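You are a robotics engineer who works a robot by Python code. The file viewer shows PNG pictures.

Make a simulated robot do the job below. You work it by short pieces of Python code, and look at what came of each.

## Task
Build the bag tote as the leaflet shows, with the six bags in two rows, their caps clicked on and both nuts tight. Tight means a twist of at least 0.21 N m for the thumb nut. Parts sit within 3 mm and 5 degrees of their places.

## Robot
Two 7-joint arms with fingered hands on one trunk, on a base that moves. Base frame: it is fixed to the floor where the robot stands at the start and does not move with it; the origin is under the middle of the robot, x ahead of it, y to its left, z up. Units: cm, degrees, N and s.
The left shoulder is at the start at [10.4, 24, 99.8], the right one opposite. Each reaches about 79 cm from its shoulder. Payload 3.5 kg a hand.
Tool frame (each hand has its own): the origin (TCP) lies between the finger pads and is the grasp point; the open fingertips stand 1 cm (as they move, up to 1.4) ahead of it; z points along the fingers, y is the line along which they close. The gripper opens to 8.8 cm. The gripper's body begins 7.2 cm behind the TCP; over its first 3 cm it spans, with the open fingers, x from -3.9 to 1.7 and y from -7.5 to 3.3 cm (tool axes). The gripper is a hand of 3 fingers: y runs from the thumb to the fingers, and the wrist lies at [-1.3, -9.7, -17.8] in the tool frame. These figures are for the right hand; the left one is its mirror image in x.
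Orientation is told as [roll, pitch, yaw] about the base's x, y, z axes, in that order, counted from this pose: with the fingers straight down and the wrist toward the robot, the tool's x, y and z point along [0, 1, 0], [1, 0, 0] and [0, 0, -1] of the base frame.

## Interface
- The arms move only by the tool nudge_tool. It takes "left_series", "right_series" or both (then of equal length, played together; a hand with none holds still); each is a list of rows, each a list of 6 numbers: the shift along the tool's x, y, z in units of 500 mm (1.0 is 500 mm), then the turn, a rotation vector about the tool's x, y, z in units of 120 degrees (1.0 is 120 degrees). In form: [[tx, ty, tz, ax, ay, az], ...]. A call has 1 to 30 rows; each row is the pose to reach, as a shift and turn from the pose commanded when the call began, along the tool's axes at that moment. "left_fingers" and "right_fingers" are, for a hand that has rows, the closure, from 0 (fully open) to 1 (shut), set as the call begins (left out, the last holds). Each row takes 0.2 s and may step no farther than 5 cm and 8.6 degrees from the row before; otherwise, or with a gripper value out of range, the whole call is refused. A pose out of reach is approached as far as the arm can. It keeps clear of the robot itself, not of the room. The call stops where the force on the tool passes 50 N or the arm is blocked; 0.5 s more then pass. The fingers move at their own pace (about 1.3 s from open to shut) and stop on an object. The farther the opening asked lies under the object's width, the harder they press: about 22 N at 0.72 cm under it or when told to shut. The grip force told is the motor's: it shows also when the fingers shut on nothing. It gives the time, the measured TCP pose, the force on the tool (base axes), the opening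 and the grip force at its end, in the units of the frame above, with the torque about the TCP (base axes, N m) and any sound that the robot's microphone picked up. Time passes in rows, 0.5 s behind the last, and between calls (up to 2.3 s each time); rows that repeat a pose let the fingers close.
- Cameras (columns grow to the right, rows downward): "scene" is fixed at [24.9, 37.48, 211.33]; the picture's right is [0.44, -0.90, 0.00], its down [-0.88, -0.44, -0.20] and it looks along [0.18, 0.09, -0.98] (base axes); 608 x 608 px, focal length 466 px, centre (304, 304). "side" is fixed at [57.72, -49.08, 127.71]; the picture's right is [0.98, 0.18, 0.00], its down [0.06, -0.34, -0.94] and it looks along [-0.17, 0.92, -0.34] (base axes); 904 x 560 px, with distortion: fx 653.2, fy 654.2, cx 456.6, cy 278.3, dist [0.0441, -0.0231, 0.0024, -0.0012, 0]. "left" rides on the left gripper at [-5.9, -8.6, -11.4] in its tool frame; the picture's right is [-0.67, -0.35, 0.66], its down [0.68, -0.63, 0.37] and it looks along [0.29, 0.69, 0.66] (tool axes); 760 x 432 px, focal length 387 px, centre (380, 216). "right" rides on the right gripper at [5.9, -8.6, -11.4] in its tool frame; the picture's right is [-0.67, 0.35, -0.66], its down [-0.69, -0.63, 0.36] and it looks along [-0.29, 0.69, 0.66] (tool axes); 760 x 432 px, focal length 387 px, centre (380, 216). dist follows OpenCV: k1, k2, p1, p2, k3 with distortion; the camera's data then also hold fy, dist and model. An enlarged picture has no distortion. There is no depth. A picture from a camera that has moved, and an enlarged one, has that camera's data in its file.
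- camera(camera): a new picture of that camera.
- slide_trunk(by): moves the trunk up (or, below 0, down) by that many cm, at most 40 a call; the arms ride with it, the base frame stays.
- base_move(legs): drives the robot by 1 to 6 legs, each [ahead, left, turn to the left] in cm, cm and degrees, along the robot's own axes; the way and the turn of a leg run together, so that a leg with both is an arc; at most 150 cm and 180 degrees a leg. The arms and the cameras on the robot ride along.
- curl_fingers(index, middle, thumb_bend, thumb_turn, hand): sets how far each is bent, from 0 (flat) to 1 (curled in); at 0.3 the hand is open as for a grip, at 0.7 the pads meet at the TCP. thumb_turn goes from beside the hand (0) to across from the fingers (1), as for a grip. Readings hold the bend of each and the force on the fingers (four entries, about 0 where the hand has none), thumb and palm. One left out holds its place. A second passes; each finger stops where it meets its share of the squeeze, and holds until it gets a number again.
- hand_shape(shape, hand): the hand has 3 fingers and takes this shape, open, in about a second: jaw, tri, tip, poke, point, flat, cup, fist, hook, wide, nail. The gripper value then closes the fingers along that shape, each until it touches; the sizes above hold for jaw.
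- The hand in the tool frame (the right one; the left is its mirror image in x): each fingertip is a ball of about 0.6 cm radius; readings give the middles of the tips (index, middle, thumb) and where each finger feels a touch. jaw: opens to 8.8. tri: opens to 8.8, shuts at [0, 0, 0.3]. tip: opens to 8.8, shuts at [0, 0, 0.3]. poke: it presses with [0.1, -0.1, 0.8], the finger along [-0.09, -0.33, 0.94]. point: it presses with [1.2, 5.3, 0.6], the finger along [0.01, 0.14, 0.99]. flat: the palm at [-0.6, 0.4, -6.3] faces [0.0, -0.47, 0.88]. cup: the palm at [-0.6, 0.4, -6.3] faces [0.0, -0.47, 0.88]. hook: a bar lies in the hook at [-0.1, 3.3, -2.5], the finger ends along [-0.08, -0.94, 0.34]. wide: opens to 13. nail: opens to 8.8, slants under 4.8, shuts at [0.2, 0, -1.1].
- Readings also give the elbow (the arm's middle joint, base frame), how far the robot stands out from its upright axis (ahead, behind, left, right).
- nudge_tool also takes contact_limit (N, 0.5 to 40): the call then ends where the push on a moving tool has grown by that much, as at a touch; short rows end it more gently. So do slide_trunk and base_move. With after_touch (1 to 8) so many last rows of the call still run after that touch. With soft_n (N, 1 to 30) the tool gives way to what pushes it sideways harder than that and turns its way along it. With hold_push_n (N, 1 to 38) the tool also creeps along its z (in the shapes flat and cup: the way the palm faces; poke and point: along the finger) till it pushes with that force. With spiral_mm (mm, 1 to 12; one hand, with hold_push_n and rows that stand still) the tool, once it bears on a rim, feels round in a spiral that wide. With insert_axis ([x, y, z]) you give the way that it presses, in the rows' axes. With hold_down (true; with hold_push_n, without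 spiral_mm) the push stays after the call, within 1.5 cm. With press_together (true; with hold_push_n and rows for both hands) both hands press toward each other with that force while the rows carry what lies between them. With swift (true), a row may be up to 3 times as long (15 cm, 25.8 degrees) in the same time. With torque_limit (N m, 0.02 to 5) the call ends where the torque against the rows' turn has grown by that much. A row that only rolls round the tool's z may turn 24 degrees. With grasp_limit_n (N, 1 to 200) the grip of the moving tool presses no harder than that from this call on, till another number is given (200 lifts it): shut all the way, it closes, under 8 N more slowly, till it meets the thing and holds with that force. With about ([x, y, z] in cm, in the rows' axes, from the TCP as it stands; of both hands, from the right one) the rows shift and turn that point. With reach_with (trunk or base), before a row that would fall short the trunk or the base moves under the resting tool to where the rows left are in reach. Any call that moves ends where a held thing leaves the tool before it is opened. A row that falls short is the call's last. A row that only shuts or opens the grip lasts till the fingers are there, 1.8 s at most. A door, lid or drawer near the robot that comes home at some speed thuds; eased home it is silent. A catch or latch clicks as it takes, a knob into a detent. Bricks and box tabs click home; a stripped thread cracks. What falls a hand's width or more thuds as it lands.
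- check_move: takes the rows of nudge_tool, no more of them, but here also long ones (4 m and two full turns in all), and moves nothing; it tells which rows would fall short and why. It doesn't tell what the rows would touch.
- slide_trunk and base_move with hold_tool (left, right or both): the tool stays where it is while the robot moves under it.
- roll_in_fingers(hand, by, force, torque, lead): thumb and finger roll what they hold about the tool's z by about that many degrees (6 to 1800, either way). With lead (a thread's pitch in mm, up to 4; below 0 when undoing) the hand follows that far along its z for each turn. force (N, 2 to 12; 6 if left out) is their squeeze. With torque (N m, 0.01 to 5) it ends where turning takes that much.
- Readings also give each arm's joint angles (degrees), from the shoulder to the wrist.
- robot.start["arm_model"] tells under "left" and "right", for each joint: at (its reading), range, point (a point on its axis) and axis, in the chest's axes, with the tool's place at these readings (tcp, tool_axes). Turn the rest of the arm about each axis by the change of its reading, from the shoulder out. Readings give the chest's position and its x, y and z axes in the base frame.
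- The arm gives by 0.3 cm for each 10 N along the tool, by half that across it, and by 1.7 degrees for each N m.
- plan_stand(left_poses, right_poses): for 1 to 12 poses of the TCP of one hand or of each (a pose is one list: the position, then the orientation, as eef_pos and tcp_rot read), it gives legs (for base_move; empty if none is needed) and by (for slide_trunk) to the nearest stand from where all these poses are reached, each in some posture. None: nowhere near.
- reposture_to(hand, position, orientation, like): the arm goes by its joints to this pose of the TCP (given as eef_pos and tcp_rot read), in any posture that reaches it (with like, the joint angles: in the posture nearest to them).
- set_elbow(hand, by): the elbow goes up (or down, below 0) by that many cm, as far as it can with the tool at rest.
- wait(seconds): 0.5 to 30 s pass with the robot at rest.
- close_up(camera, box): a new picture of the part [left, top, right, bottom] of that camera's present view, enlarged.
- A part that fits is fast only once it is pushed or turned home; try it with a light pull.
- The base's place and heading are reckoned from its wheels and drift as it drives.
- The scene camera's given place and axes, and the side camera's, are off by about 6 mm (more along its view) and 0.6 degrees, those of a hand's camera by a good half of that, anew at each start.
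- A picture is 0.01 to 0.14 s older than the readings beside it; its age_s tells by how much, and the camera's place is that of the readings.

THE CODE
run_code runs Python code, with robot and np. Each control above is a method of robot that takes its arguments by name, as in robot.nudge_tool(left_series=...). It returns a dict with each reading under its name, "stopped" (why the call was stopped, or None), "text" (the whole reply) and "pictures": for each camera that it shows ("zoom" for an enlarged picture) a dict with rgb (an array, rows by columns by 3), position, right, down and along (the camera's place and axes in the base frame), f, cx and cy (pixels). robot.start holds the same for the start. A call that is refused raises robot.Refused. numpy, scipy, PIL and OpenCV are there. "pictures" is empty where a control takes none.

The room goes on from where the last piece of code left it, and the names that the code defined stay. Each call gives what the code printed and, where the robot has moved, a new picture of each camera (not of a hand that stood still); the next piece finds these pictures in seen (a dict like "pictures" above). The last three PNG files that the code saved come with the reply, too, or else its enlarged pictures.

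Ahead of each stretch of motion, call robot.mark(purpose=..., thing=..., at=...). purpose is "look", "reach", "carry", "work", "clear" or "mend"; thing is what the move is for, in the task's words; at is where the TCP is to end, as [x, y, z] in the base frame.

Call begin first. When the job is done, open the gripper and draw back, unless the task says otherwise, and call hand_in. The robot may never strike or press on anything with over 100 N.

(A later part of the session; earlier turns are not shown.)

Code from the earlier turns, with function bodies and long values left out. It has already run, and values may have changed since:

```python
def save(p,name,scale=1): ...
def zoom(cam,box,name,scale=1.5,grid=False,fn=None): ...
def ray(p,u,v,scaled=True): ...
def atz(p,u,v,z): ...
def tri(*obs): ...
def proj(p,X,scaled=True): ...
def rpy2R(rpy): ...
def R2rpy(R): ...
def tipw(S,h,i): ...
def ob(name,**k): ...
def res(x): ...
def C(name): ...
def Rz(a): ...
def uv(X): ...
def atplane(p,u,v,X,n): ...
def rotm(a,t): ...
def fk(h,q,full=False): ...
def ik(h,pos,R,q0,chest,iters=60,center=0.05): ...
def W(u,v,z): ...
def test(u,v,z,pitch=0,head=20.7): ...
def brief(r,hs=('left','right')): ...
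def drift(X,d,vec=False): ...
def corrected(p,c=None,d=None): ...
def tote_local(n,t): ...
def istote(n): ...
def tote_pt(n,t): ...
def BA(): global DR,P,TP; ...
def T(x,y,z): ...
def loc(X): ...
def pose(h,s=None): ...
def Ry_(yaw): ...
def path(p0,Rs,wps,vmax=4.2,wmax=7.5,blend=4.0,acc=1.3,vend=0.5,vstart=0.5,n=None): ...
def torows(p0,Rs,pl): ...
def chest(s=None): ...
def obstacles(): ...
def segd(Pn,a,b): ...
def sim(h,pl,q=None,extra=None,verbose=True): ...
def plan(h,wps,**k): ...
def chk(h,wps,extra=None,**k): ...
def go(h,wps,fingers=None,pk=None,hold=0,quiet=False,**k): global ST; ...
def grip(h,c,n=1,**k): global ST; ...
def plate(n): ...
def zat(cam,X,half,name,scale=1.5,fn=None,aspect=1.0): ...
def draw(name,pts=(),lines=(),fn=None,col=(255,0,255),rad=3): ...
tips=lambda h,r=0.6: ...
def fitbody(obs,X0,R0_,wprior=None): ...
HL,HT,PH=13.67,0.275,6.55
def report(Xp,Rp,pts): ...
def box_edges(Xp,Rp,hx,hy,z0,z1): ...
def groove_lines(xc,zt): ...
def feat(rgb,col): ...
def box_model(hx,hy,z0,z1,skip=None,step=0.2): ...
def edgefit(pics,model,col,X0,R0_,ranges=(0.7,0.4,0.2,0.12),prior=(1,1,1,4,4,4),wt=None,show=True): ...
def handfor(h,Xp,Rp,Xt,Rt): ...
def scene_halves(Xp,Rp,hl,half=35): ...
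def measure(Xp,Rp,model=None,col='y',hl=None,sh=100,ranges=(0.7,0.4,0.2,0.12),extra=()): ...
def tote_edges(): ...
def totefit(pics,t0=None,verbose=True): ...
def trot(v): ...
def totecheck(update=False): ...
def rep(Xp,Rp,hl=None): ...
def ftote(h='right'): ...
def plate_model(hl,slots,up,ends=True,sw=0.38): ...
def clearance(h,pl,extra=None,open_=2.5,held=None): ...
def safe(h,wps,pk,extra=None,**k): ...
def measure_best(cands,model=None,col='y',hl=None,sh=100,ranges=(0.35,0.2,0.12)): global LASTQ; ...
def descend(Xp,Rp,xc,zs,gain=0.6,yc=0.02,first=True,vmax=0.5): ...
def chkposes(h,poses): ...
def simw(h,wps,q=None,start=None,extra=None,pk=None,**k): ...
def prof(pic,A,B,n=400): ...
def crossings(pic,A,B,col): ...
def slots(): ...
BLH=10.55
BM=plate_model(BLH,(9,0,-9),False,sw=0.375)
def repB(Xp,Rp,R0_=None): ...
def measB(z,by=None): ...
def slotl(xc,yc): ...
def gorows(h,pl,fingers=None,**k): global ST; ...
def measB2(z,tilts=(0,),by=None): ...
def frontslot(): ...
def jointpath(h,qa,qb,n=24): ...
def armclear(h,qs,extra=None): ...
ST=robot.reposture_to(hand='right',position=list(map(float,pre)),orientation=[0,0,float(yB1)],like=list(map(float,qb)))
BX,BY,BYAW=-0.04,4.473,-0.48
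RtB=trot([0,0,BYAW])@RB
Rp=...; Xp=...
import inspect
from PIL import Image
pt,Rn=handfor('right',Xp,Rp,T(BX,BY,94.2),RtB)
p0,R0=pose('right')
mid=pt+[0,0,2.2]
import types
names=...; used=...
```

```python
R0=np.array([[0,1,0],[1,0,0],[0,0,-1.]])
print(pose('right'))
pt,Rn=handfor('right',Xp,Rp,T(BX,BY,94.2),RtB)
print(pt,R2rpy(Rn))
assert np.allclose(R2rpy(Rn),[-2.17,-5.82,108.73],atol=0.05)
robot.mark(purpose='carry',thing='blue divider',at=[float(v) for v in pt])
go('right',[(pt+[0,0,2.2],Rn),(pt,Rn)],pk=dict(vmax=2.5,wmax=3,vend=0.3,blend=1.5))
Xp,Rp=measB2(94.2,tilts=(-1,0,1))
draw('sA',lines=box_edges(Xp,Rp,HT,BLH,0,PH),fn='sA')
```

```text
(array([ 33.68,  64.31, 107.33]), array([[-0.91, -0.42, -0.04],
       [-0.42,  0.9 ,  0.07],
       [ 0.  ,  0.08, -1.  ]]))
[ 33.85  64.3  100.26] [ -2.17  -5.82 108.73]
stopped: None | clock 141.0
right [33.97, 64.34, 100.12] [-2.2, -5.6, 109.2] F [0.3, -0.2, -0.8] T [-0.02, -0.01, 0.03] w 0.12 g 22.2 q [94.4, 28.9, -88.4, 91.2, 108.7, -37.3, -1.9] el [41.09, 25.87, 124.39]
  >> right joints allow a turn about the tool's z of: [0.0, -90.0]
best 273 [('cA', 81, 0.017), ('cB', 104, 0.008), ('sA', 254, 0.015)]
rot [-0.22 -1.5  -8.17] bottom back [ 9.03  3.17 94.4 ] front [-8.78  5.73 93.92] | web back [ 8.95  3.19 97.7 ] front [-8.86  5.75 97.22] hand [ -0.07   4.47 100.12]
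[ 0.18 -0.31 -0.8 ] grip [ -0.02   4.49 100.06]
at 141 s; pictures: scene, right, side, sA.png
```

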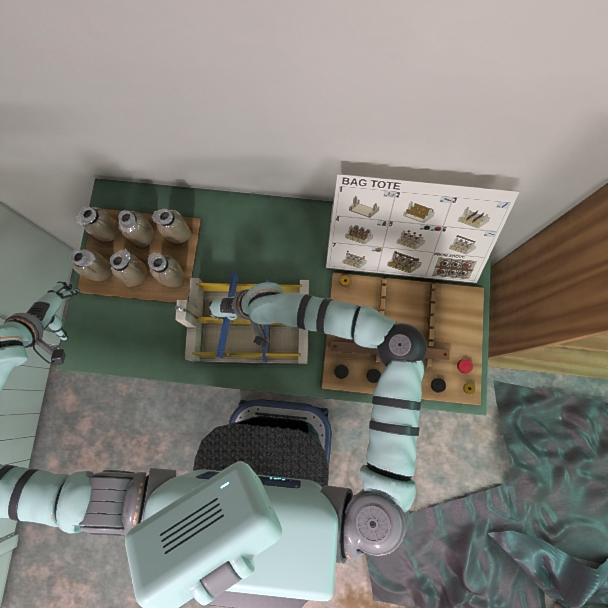

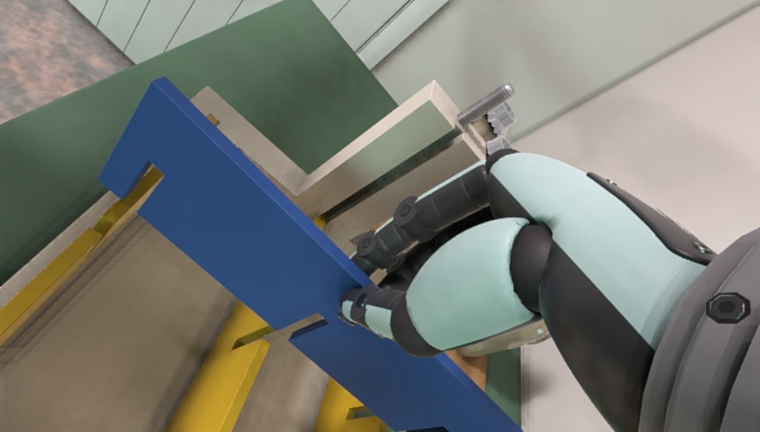

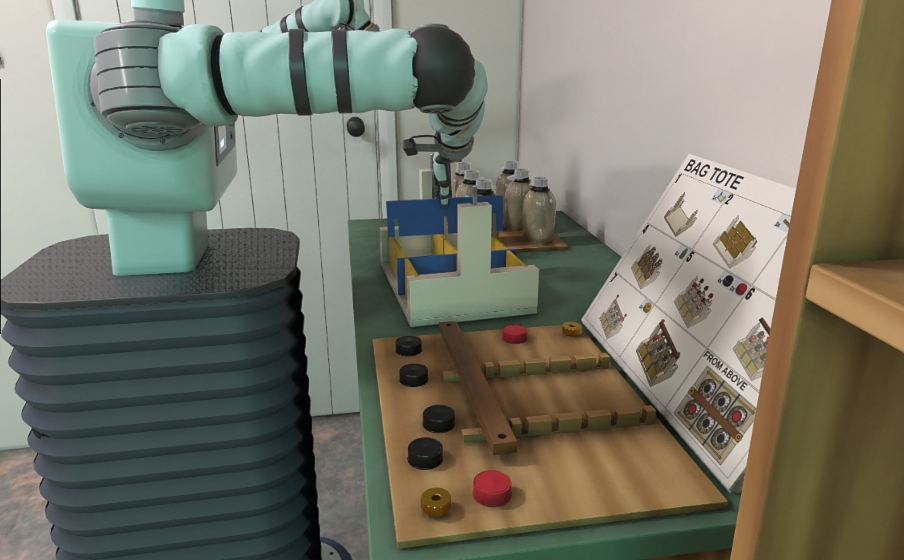

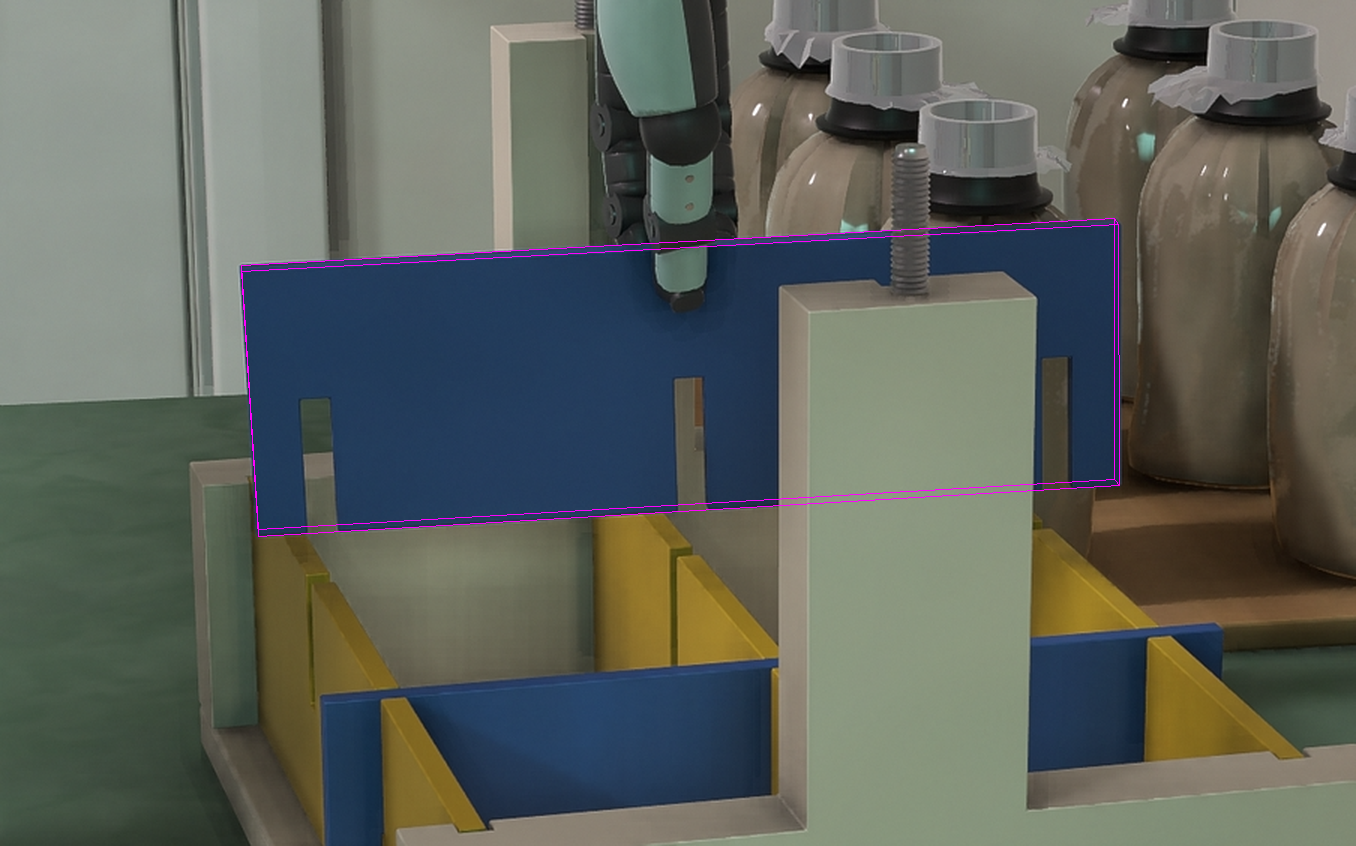

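```python
print(ST['right_fingertips'],ST['right_finger forces'],ST['right_touch'],ST['right_bend'])
Xp2,Rp2=measure_best([(Xp,Rp)],model=BM,col='b',hl=BLH,sh=90,ranges=(0.3,0.2,0.1)); repB(Xp2,Rp2)
draw('cA',lines=box_edges(Xp2,Rp2,HT,BLH,0,PH),fn='cA'); draw('cB',lines=box_edges(Xp2,Rp2,HT,BLH,0,PH),fn='cB')
```

```text
[[0.88, 0.47, 0.28], [-0.86, 0.5, 0.28], [0.15, -0.77, 0.22]] [12.0, 8.3, 0.1, 0.0, 20.3, 0.0] [[0.84, 0.17, 0.33], [-0.96, 0.21, 0.18], [0.12, -0.49, 0.21]] [0.7, 0.7, 0.68, 1.0]
best 264 [('cA', 76, 0.019), ('cB', 104, 0.011), ('sA', 255, 0.014)]
rot [-0.23 -1.51 -8.17] bottom back [ 9.04  3.17 94.4 ] front [-8.77  5.73 93.92] | web back [ 8.95  3.19 97.69] front [-8.86  5.75 97.22] hand [ -0.07   4.47 100.12]
at 141 s; pictures: cA.png, cB.png
```

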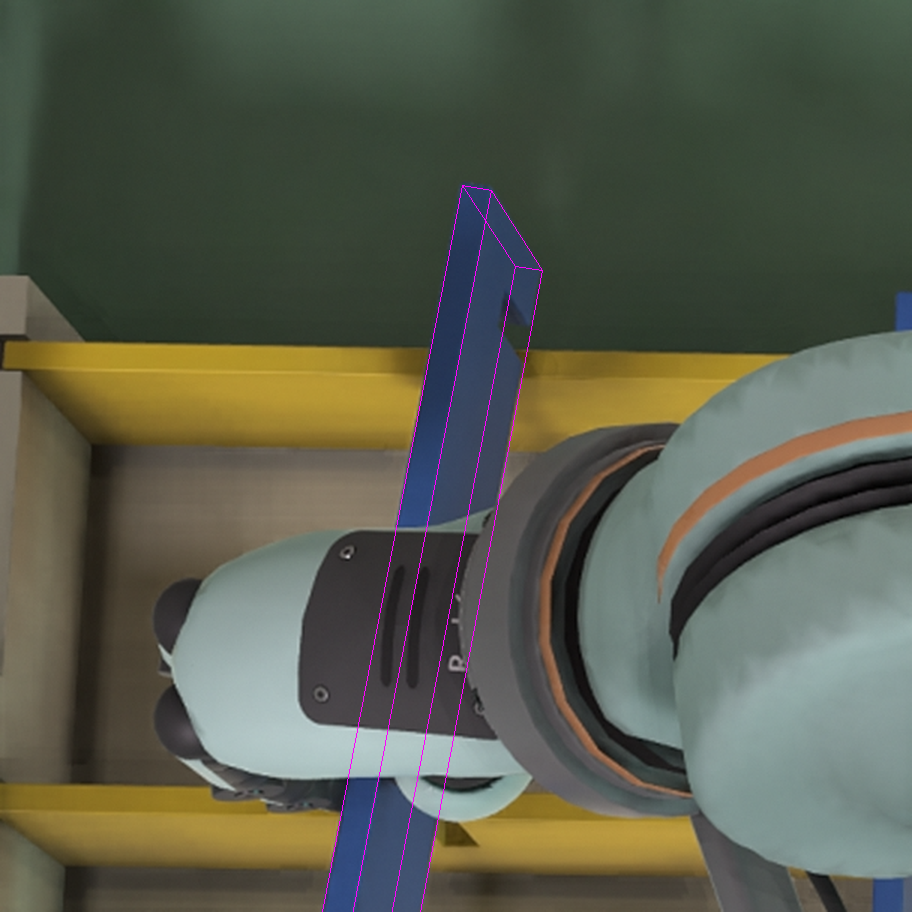

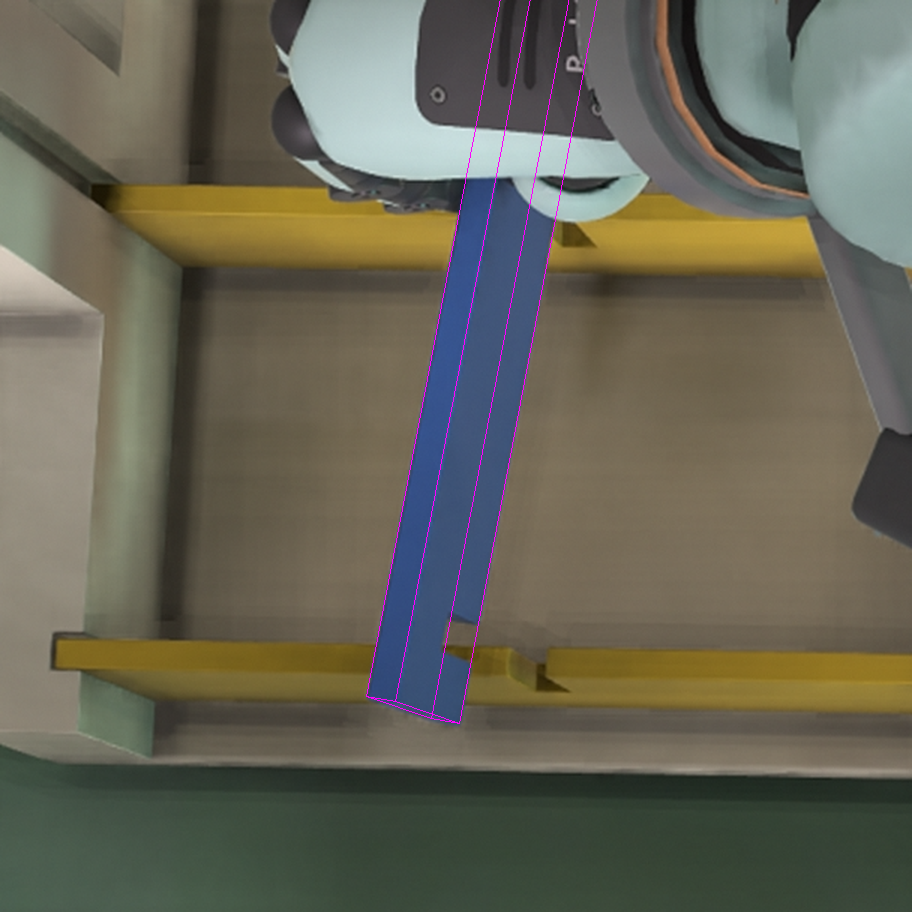

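```python
pt,Rn=handfor('right',Xp2,Rp2,T(BX,BY,93.75),RtB)
print(pt,R2rpy(Rn))
robot.mark(purpose='carry',thing='blue divider',at=[float(v) for v in pt])
go('right',[(pt,Rn)],pk=dict(vmax=1.5,wmax=2.0,vend=0.2,vstart=0.2,acc=0.3))
print(ST['right_fingertips'])
Xp,Rp=measB2(93.75,tilts=(-1,0,1))
draw('sA',lines=box_edges(Xp,Rp,HT,BLH,0,PH),fn='sA')
```

```text
[33.96 64.32 99.72] [ -0.68  -5.75 116.74]
stopped: None | clock 143.1
right [34.01, 64.44, 99.8] [-0.9, -5.8, 116.2] F [-0.1, 0.2, -1.0] T [0.02, -0.01, -0.01] w 0.14 g 21.9 q [89.4, 27.1, -82.6, 86.1, 119.4, -45.7, -16.5] el [40.83, 26.0, 121.99]
  >> right joints allow a turn about the tool's z of: [10.0, -80.0]
[[0.62, 0.59, 0.31], [-0.77, 0.5, 0.31], [0.19, -0.77, 0.23]]
best 257 [('cA', 100, 0.018), ('cB', 125, 0.011), ('sA', 247, 0.017)]
rot [-0.74 -0.85 -6.69] bottom back [ 9.02  3.4  93.85] front [-8.86  5.5  93.57] | web back [ 8.97  3.45 97.14] front [-8.9   5.54 96.86] hand [ 0.01  4.54 99.8 ]
[-0.    0.22 -1.  ] grip [-0.    4.53 99.6 ]
at 143 s; pictures: scene, right, side, sA.png
```

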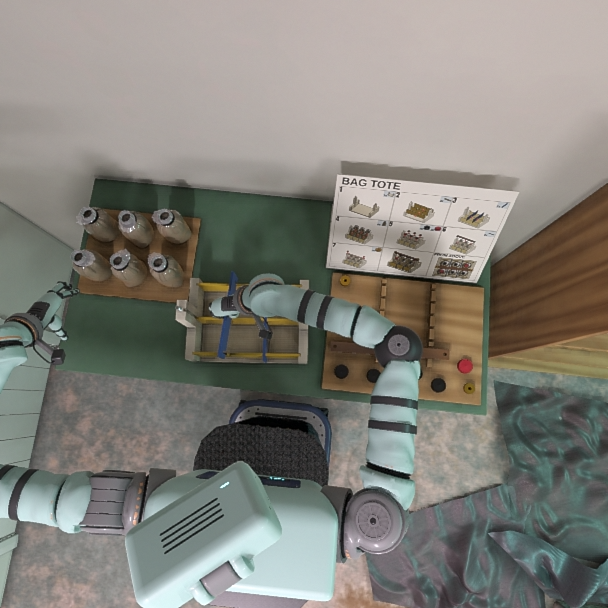

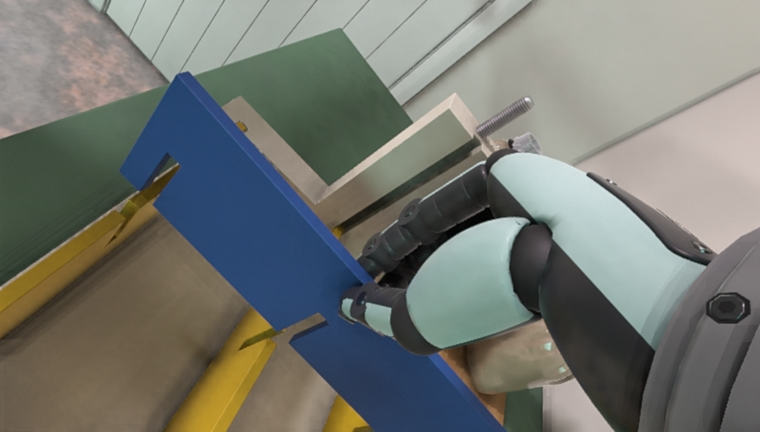

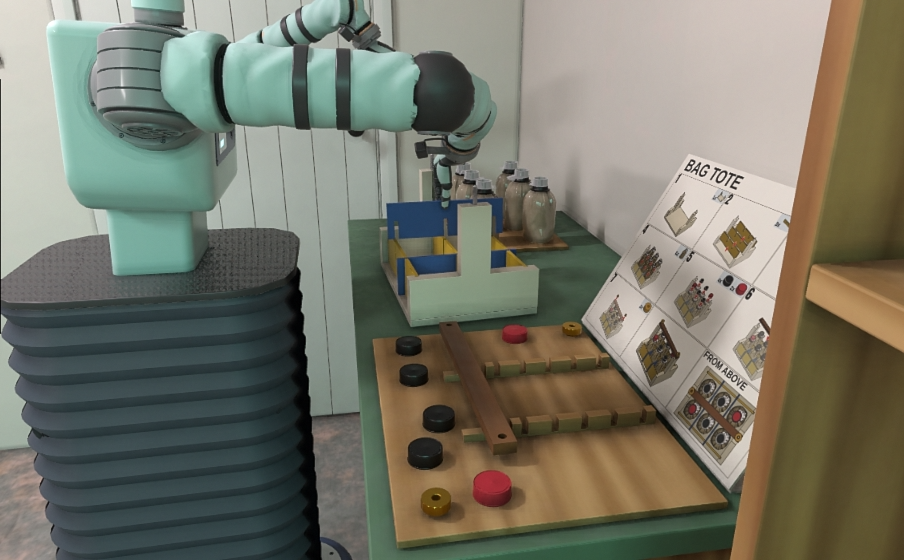

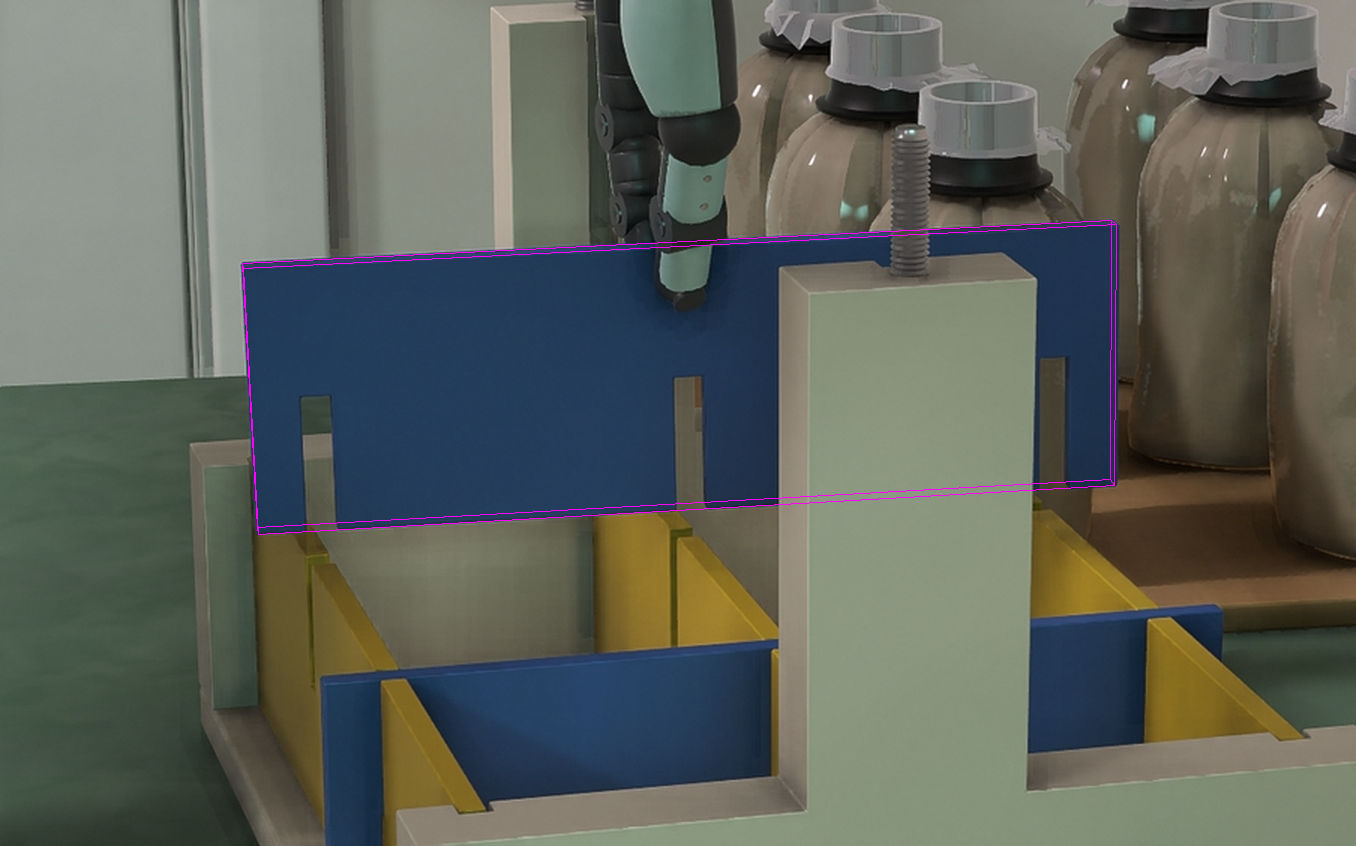

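```python
for i in range(3):
    ST=robot.wait(seconds=0.5)
    print(ST['clock'],ST['right_fingertips'],ST['right_finger forces'],ST['right_tcp_rot'])
    Xp,Rp=measure_best([(Xp,trot([0,0,a])@Rp) for a in (-3,0,3,6,9,12)],model=BM,col='b',hl=BLH,sh=90,ranges=(0.5,0.25,0.12)); repB(Xp,Rp)
```

```text
143.6 [[0.62, 0.59, 0.31], [-0.77, 0.5, 0.31], [0.19, -0.77, 0.23]] [13.9, 7.6, 0.1, 0.1, 21.4, 0.0] [-0.9, -5.8, 116.2]
best 241 [('cA', 101, 0.018), ('cB', 124, 0.012), ('sA', 247, 0.018)]
rot [-0.76 -0.85 -6.71] bottom back [ 9.01  3.4  93.85] front [-8.86  5.5  93.57] | web back [ 8.97  3.45 97.15] front [-8.91  5.55 96.87] hand [ 0.01  4.54 99.8 ]
144.1 [[0.62, 0.59, 0.31], [-0.77, 0.5, 0.31], [0.19, -0.77, 0.23]] [13.8, 7.6, 0.1, 0.0, 21.3, 0.0] [-0.9, -5.8, 116.2]
best 247 [('cA', 102, 0.018), ('cB', 124, 0.011), ('sA', 247, 0.018)]
rot [-0.75 -0.85 -6.7 ] bottom back [ 9.01  3.4  93.85] front [-8.86  5.5  93.57] | web back [ 8.97  3.45 97.15] front [-8.91  5.55 96.87] hand [ 0.01  4.54 99.8 ]
144.6 [[0.58, 0.56, 0.29], [-0.77, 0.5, 0.31], [0.06, -0.77, 0.27]] [13.5, 7.4, 0.1, 0.1, 21.0, 0.0] [-0.9, -5.8, 116.2]
best 252 [('cA', 96, 0.017), ('cB', 122, 0.014), ('sA', 247, 0.016)]
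rot [-0.4  -0.65 -5.02] bottom back [ 9.05  3.7  93.81] front [-8.87  5.27 93.6 ] | web back [ 9.02  3.72 97.11] front [-8.91  5.3  96.9 ] hand [ 0.01  4.54 99.8 ]
at 145 s; pictures: scene, side, 602_zoom.png, 604_zoom.png, 606_zoom.png
```

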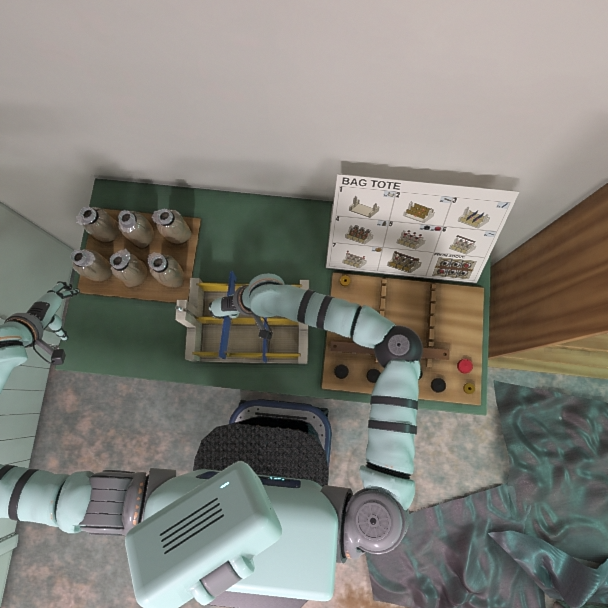

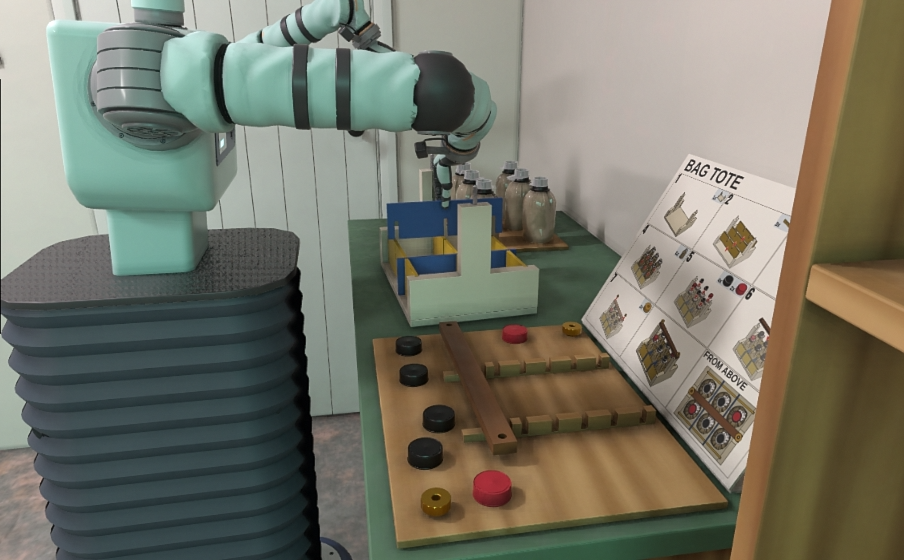

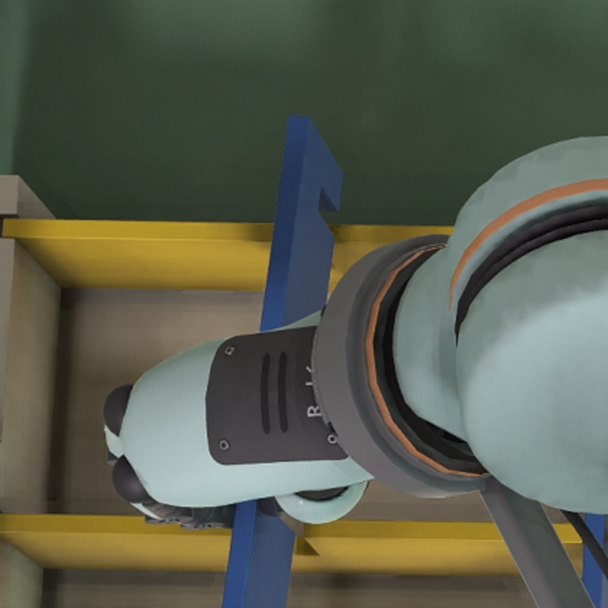

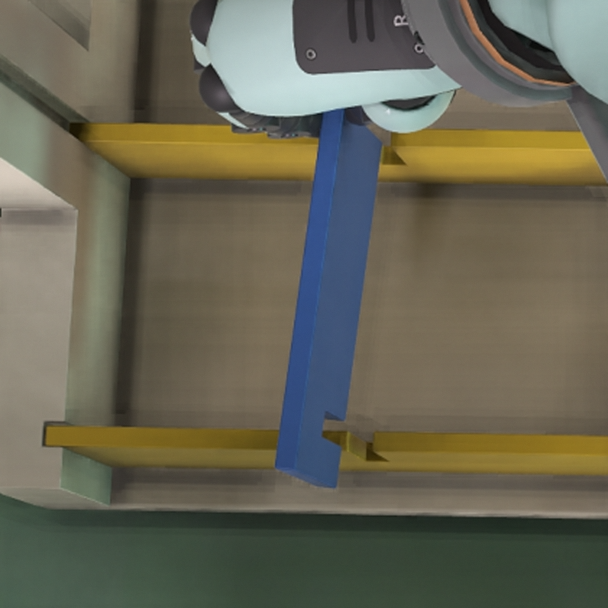

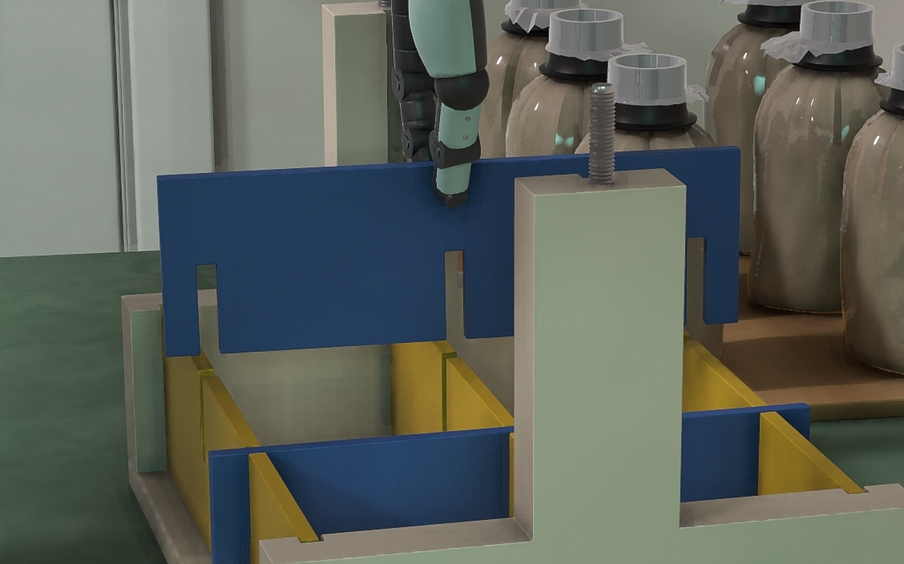

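```python
for i in range(4):
    ST=robot.wait(seconds=0.5)
    print(ST['clock'],ST['right_fingertips'],ST['right_finger forces'],ST['right_bend'],ST['right_width'])
Xp,Rp=measure_best([(Xp,trot([0,0,a])@Rp) for a in (-3,0,3,6,9,12)],model=BM,col='b',hl=BLH,sh=90,ranges=(0.5,0.25,0.12)); repB(Xp,Rp)
Image.new('RGB',(4,4)).save('x.png')
```

```text
145.1 [[0.58, 0.56, 0.29], [-0.77, 0.5, 0.31], [0.06, -0.77, 0.27]] [13.5, 7.5, 0.0, 0.1, 21.0, 0.0] [0.7, 0.71, 0.68, 1.0] 0.1
145.6 [[0.58, 0.56, 0.29], [-0.77, 0.5, 0.31], [0.06, -0.77, 0.27]] [13.5, 7.5, 0.0, 0.1, 20.9, 0.0] [0.7, 0.71, 0.68, 1.0] 0.1
146.1 [[0.58, 0.56, 0.29], [-0.77, 0.5, 0.31], [0.06, -0.77, 0.27]] [13.5, 7.6, 0.0, 0.0, 21.0, 0.0] [0.7, 0.71, 0.68, 1.0] 0.1
146.6 [[0.58, 0.56, 0.29], [-0.77, 0.5, 0.31], [0.06, -0.77, 0.27]] [13.4, 7.5, 0.0, 0.0, 21.1, 0.0] [0.7, 0.71, 0.68, 1.0] 0.1
best 258 [('cA', 97, 0.017), ('cB', 123, 0.013), ('sA', 247, 0.016)]
rot [-0.4  -0.64 -5.01] bottom back [ 9.06  3.7  93.81] front [-8.87  5.27 93.61] | web back [ 9.02  3.72 97.11] front [-8.91  5.3  96.9 ] hand [ 0.01  4.54 99.8 ]
at 147 s; pictures: scene, side
```

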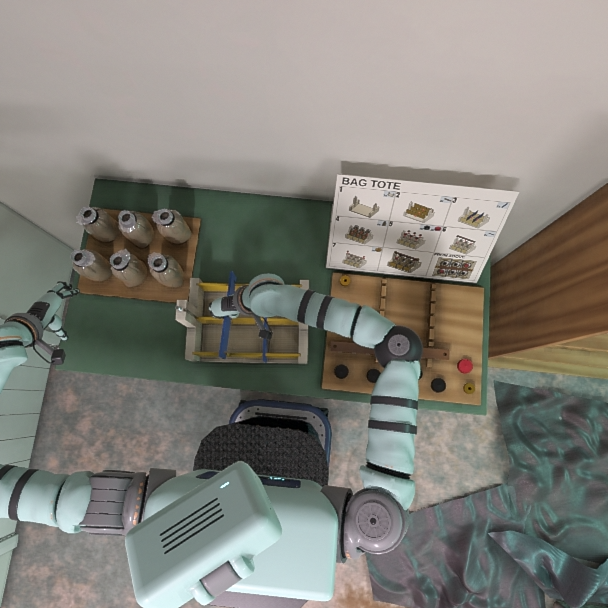

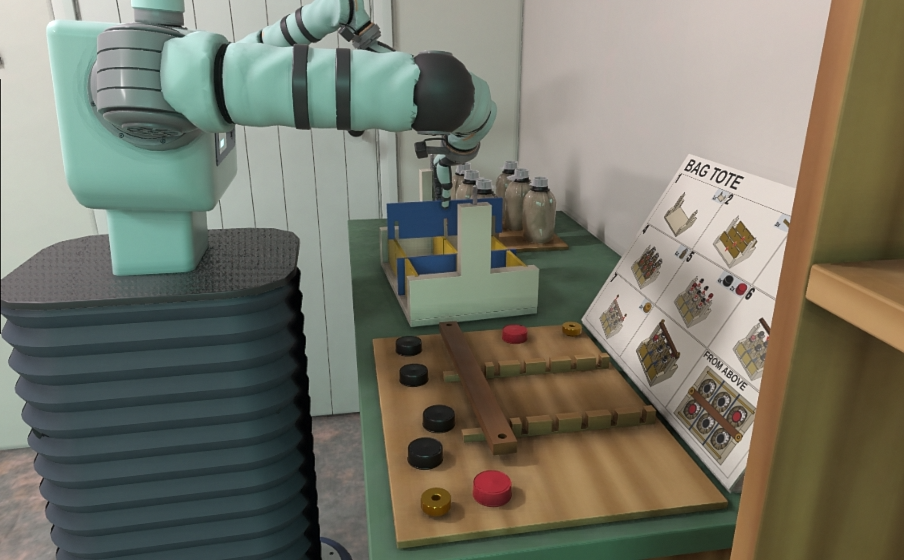

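```python
pt,Rn=handfor('right',Xp,Rp,T(BX,BY,93.55),RtB)
print(pt,R2rpy(Rn))
robot.mark(purpose='carry',thing='blue divider',at=[float(v) for v in pt])
go('right',[(pt,Rn)],pk=dict(vmax=1.0,wmax=1.5,vend=0.2,vstart=0.2,acc=0.3))
print(ST['right_fingertips'])
def mB(seeds=(-5,-2.5,0,2.5,5),X0=None,R0_=None,rg=(0.5,0.25,0.12)):
    X,R=measure_best([(X0,trot([0,0,a])@R0_) for a in seeds],model=BM,col='b',hl=BLH,sh=90,ranges=rg); repB(X,R); print('F',ftote()); return X,R
Xp,Rp=mB(X0=T(BX,BY,93.55),R0_=RtB)
Image.new('RGB',(4,4)).save('x.png')
```

```text
[33.98 64.36 99.64] [ -0.27  -6.23 120.66]
stopped: None | clock 148.3
right [33.92, 64.36, 99.62] [0.1, -6.5, 121.0] F [0.4, 0.0, 0.3] T [0.03, 0.01, 0.0] w 0.1 g 22.2 q [87.0, 25.6, -79.4, 82.5, 125.2, -51.5, -24.0] el [40.54, 26.32, 120.55]
  >> right joints allow a turn about the tool's z of: [20.0, -70.0]
[[0.58, 0.56, 0.29], [-0.77, 0.5, 0.31], [0.06, -0.77, 0.27]]
best 267 [('cA', 91, 0.012), ('cB', 122, 0.016), ('sA', 245, 0.015)]
rot [ 0.31  0.28 -0.01] bottom back [ 8.95  4.61 93.5 ] front [-9.05  4.61 93.59] | web back [ 8.97  4.59 96.8 ] front [-9.03  4.6  96.89] hand [-0.11  4.51 99.62]
F [ 0.36 -0.18  0.3 ]
at 148 s; pictures: scene, right, side
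```

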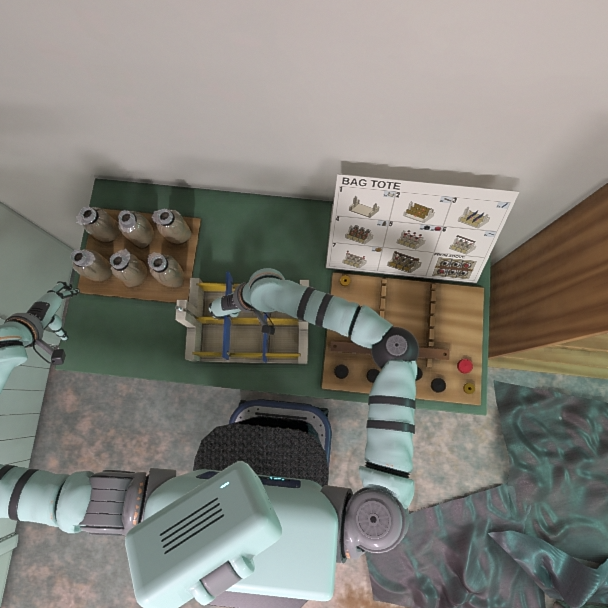

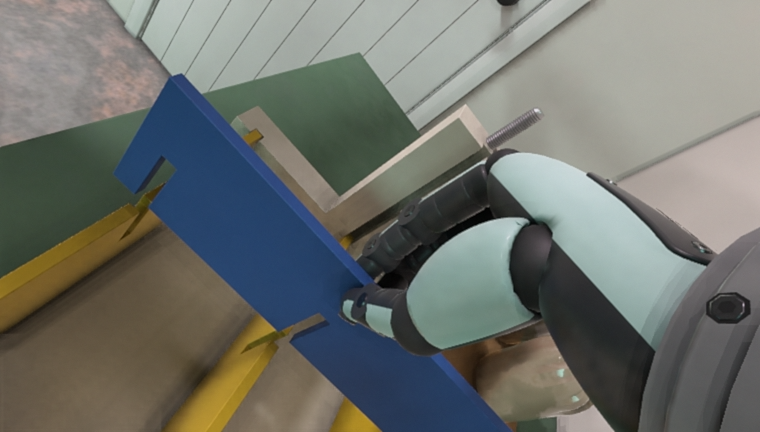

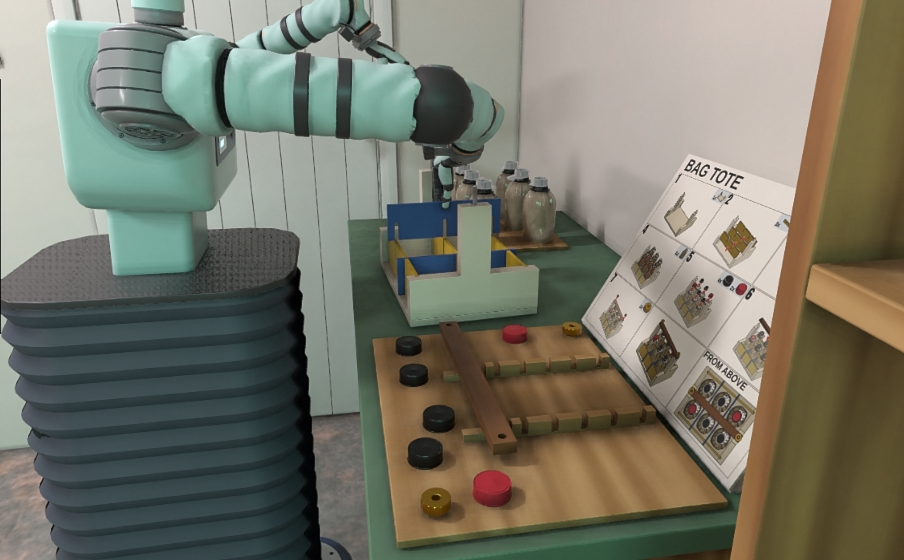

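```python
for zb in [90.1,88.2]:
    pt,Rn=handfor('right',Xp,Rp,T(BX,BY,zb),RtB)
    print(zb,pt,R2rpy(Rn))
    safe('right',[(pt,Rn)],dict(vmax=1,wmax=3,vend=0.3))
```

```text
90.1 [33.95 64.25 96.18] [ -0.16  -6.16 120.56]
4 rows
sim q [ 80.  23. -75.  80. 118. -54. -24.] margin 41 err 0.0 elbow uv [ 47.  11. 117.] {('fore', 'postR'): np.float64(2.0)}
hand clearance {}
88.2 [33.95 64.25 94.28] [ -0.16  -6.16 120.56]
6 rows
sim q [ 76.  21. -74.  78. 115. -55. -24.] margin 40 err 0.0 elbow uv [ 46.  11. 115.] {('fore', 'postR'): np.float64(0.2)}
hand clearance {}
at 148 s; pictures: none, as the robot has not moved
```

```python
pt,Rn=handfor('right',Xp,Rp,T(BX,BY,90.1),RtB)
robot.mark(purpose='carry',thing='blue divider',at=[float(v) for v in pt])
p0,Rs=pose('right')
pl=[(np.r_[pt[:2],p0[2]-0.15],Rn)]+[(np.r_[pt[:2],z],Rn) for z in np.linspace(p0[2]-0.15,pt[2],8)[1:]]
gorows('right',pl,contact_limit=2.5); brief(ST,('right',)); print(ST['right_fingertips'])
zb=pose('right')[0][2]-6.08
Xp,Rp=mB(seeds=(-2,0,2),X0=T(BX,BY,zb),R0_=RtB,rg=(0.3,0.2,0.1))
draw('sA',lines=box_edges(Xp,Rp,HT,BLH,0,PH),fn='sA')
```

```text
stopped: stopped in row 3 (right hand): the force on the tool changed by as much as was asked; the commanded pose now lies on the row's line, as far along as the tool got | clock 149.4
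right [33.97, 64.25, 99.13] [-0.3, -5.9, 120.5] F [0.5, 0.0, -0.4] T [-0.01, 0.0, -0.02] w 0.0 g 22.7 q [87.0, 25.7, -80.1, 83.0, 123.7, -50.7, -23.0] el [40.54, 26.32, 120.55]
  >> right joints allow a turn about the tool's z of: [20.0, -70.0] | stopped in row 3 (right hand): the force on the tool changed by as much as was asked; the commanded pose now lies on the row's line, as far along as the tool got
[[0.53, 0.52, 0.29], [-0.99, 0.59, 0.28], [-0.17, -0.9, 0.21]]
best 308 [('cA', 59, 0.008), ('cB', 96, 0.014), ('sA', 243, 0.009)]
rot [2.25 0.09 7.03] bottom back [ 9.16  5.78 93.08] front [-8.71  3.57 93.07] | web back [ 9.17  5.65 96.38] front [-8.69  3.45 96.36] hand [-0.11  4.39 99.13]
F [ 0.45 -0.22 -0.4 ]
at 149 s; pictures: scene, right, side, sA.png
```

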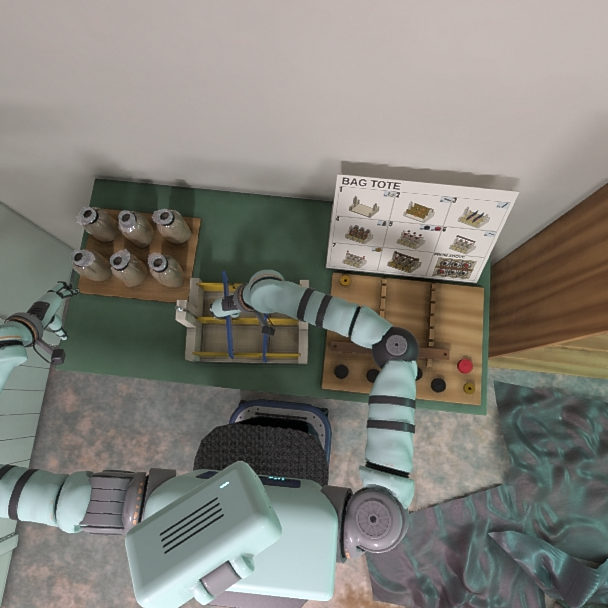

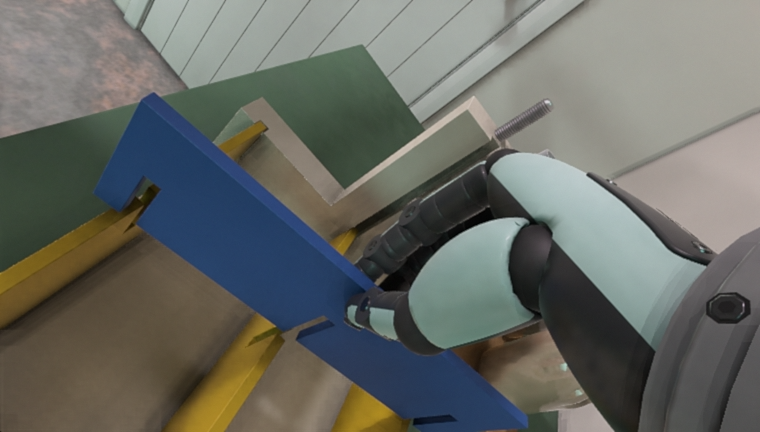

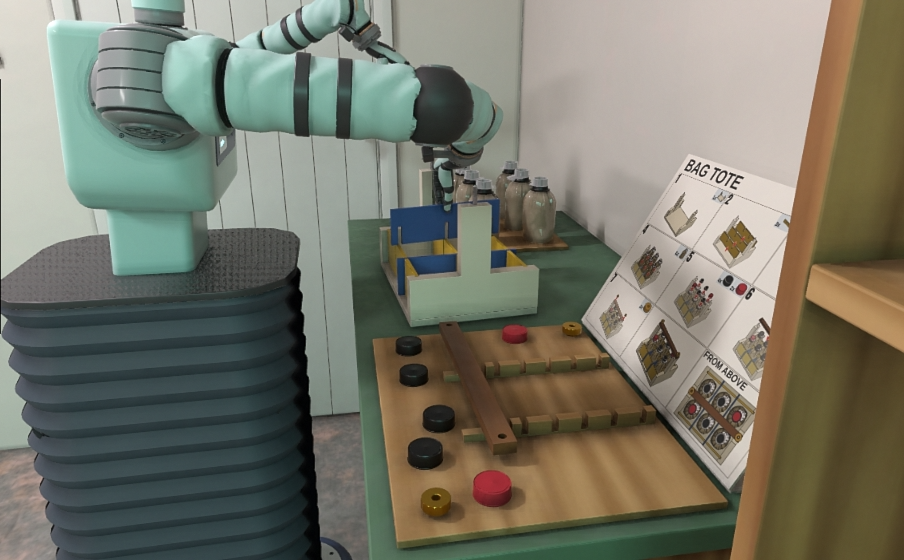

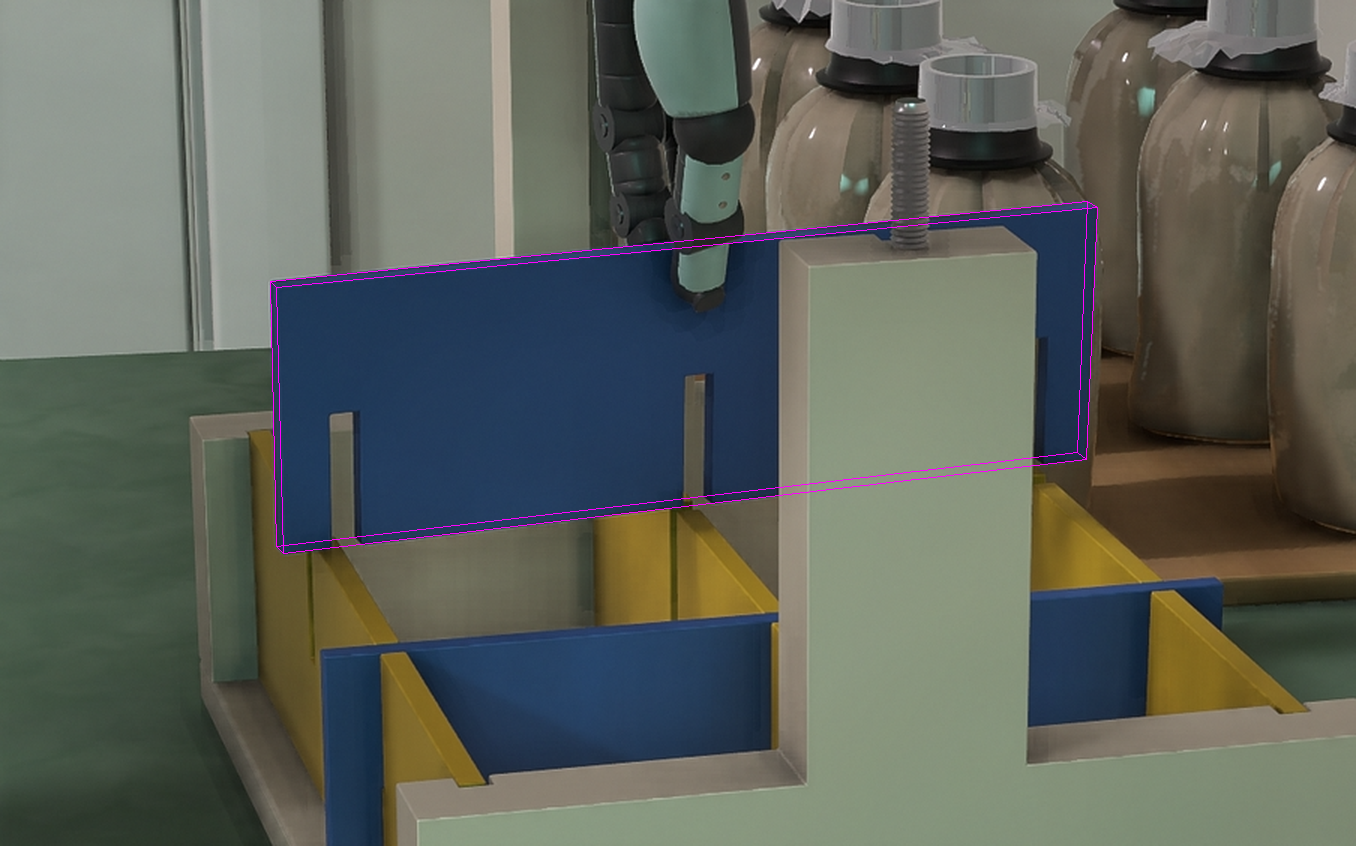

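```python
p0,Rs=pose('right')
robot.mark(purpose='mend',thing='blue divider',at=[float(v) for v in p0+[0,0,0.4]])
gorows('right',[(p0+[0,0,z],Rs) for z in (0.1,0.25,0.4,0.4,0.4)],fingers=1.0,grasp_limit_n=10); brief(ST,('right',)); print(ST['right_fingertips'],ST['right_finger forces'])
zb=pose('right')[0][2]-6.08
Xp,Rp=mB(seeds=(-6,-3,0,3,6,9),X0=T(BX+0.1,BY+0.1,zb),R0_=RtB)
Image.new('RGB',(4,4)).save('x.png')
```

```text
stopped: None | clock 150.8
right [33.85, 64.23, 99.74] [-0.3, -5.9, 120.6] F [-0.4, -0.2, -0.3] T [-0.02, 0.02, 0.02] w 0.11 g 9.7 q [87.5, 25.9, -79.9, 83.4, 123.9, -50.9, -22.3] el [40.64, 26.33, 120.89]
  >> right joints allow a turn about the tool's z of: [20.0, -70.0]
[[0.47, 0.56, 0.29], [-0.83, 0.57, 0.32], [-0.04, -0.83, 0.18]] [5.9, 3.1, 0.0, 0.0, 9.0, 0.1]
best 295 [('cA', 73, 0.012), ('cB', 120, 0.014), ('sA', 244, 0.012)]
rot [ 1.16 -1.11  2.77] bottom back [ 9.11  5.04 93.76] front [-8.87  4.18 93.4 ] | web back [ 9.05  4.97 97.06] front [-8.93  4.11 96.7 ] hand [-0.23  4.43 99.74]
F [-0.45 -0.   -0.3 ]
at 151 s; pictures: scene, right, side
```

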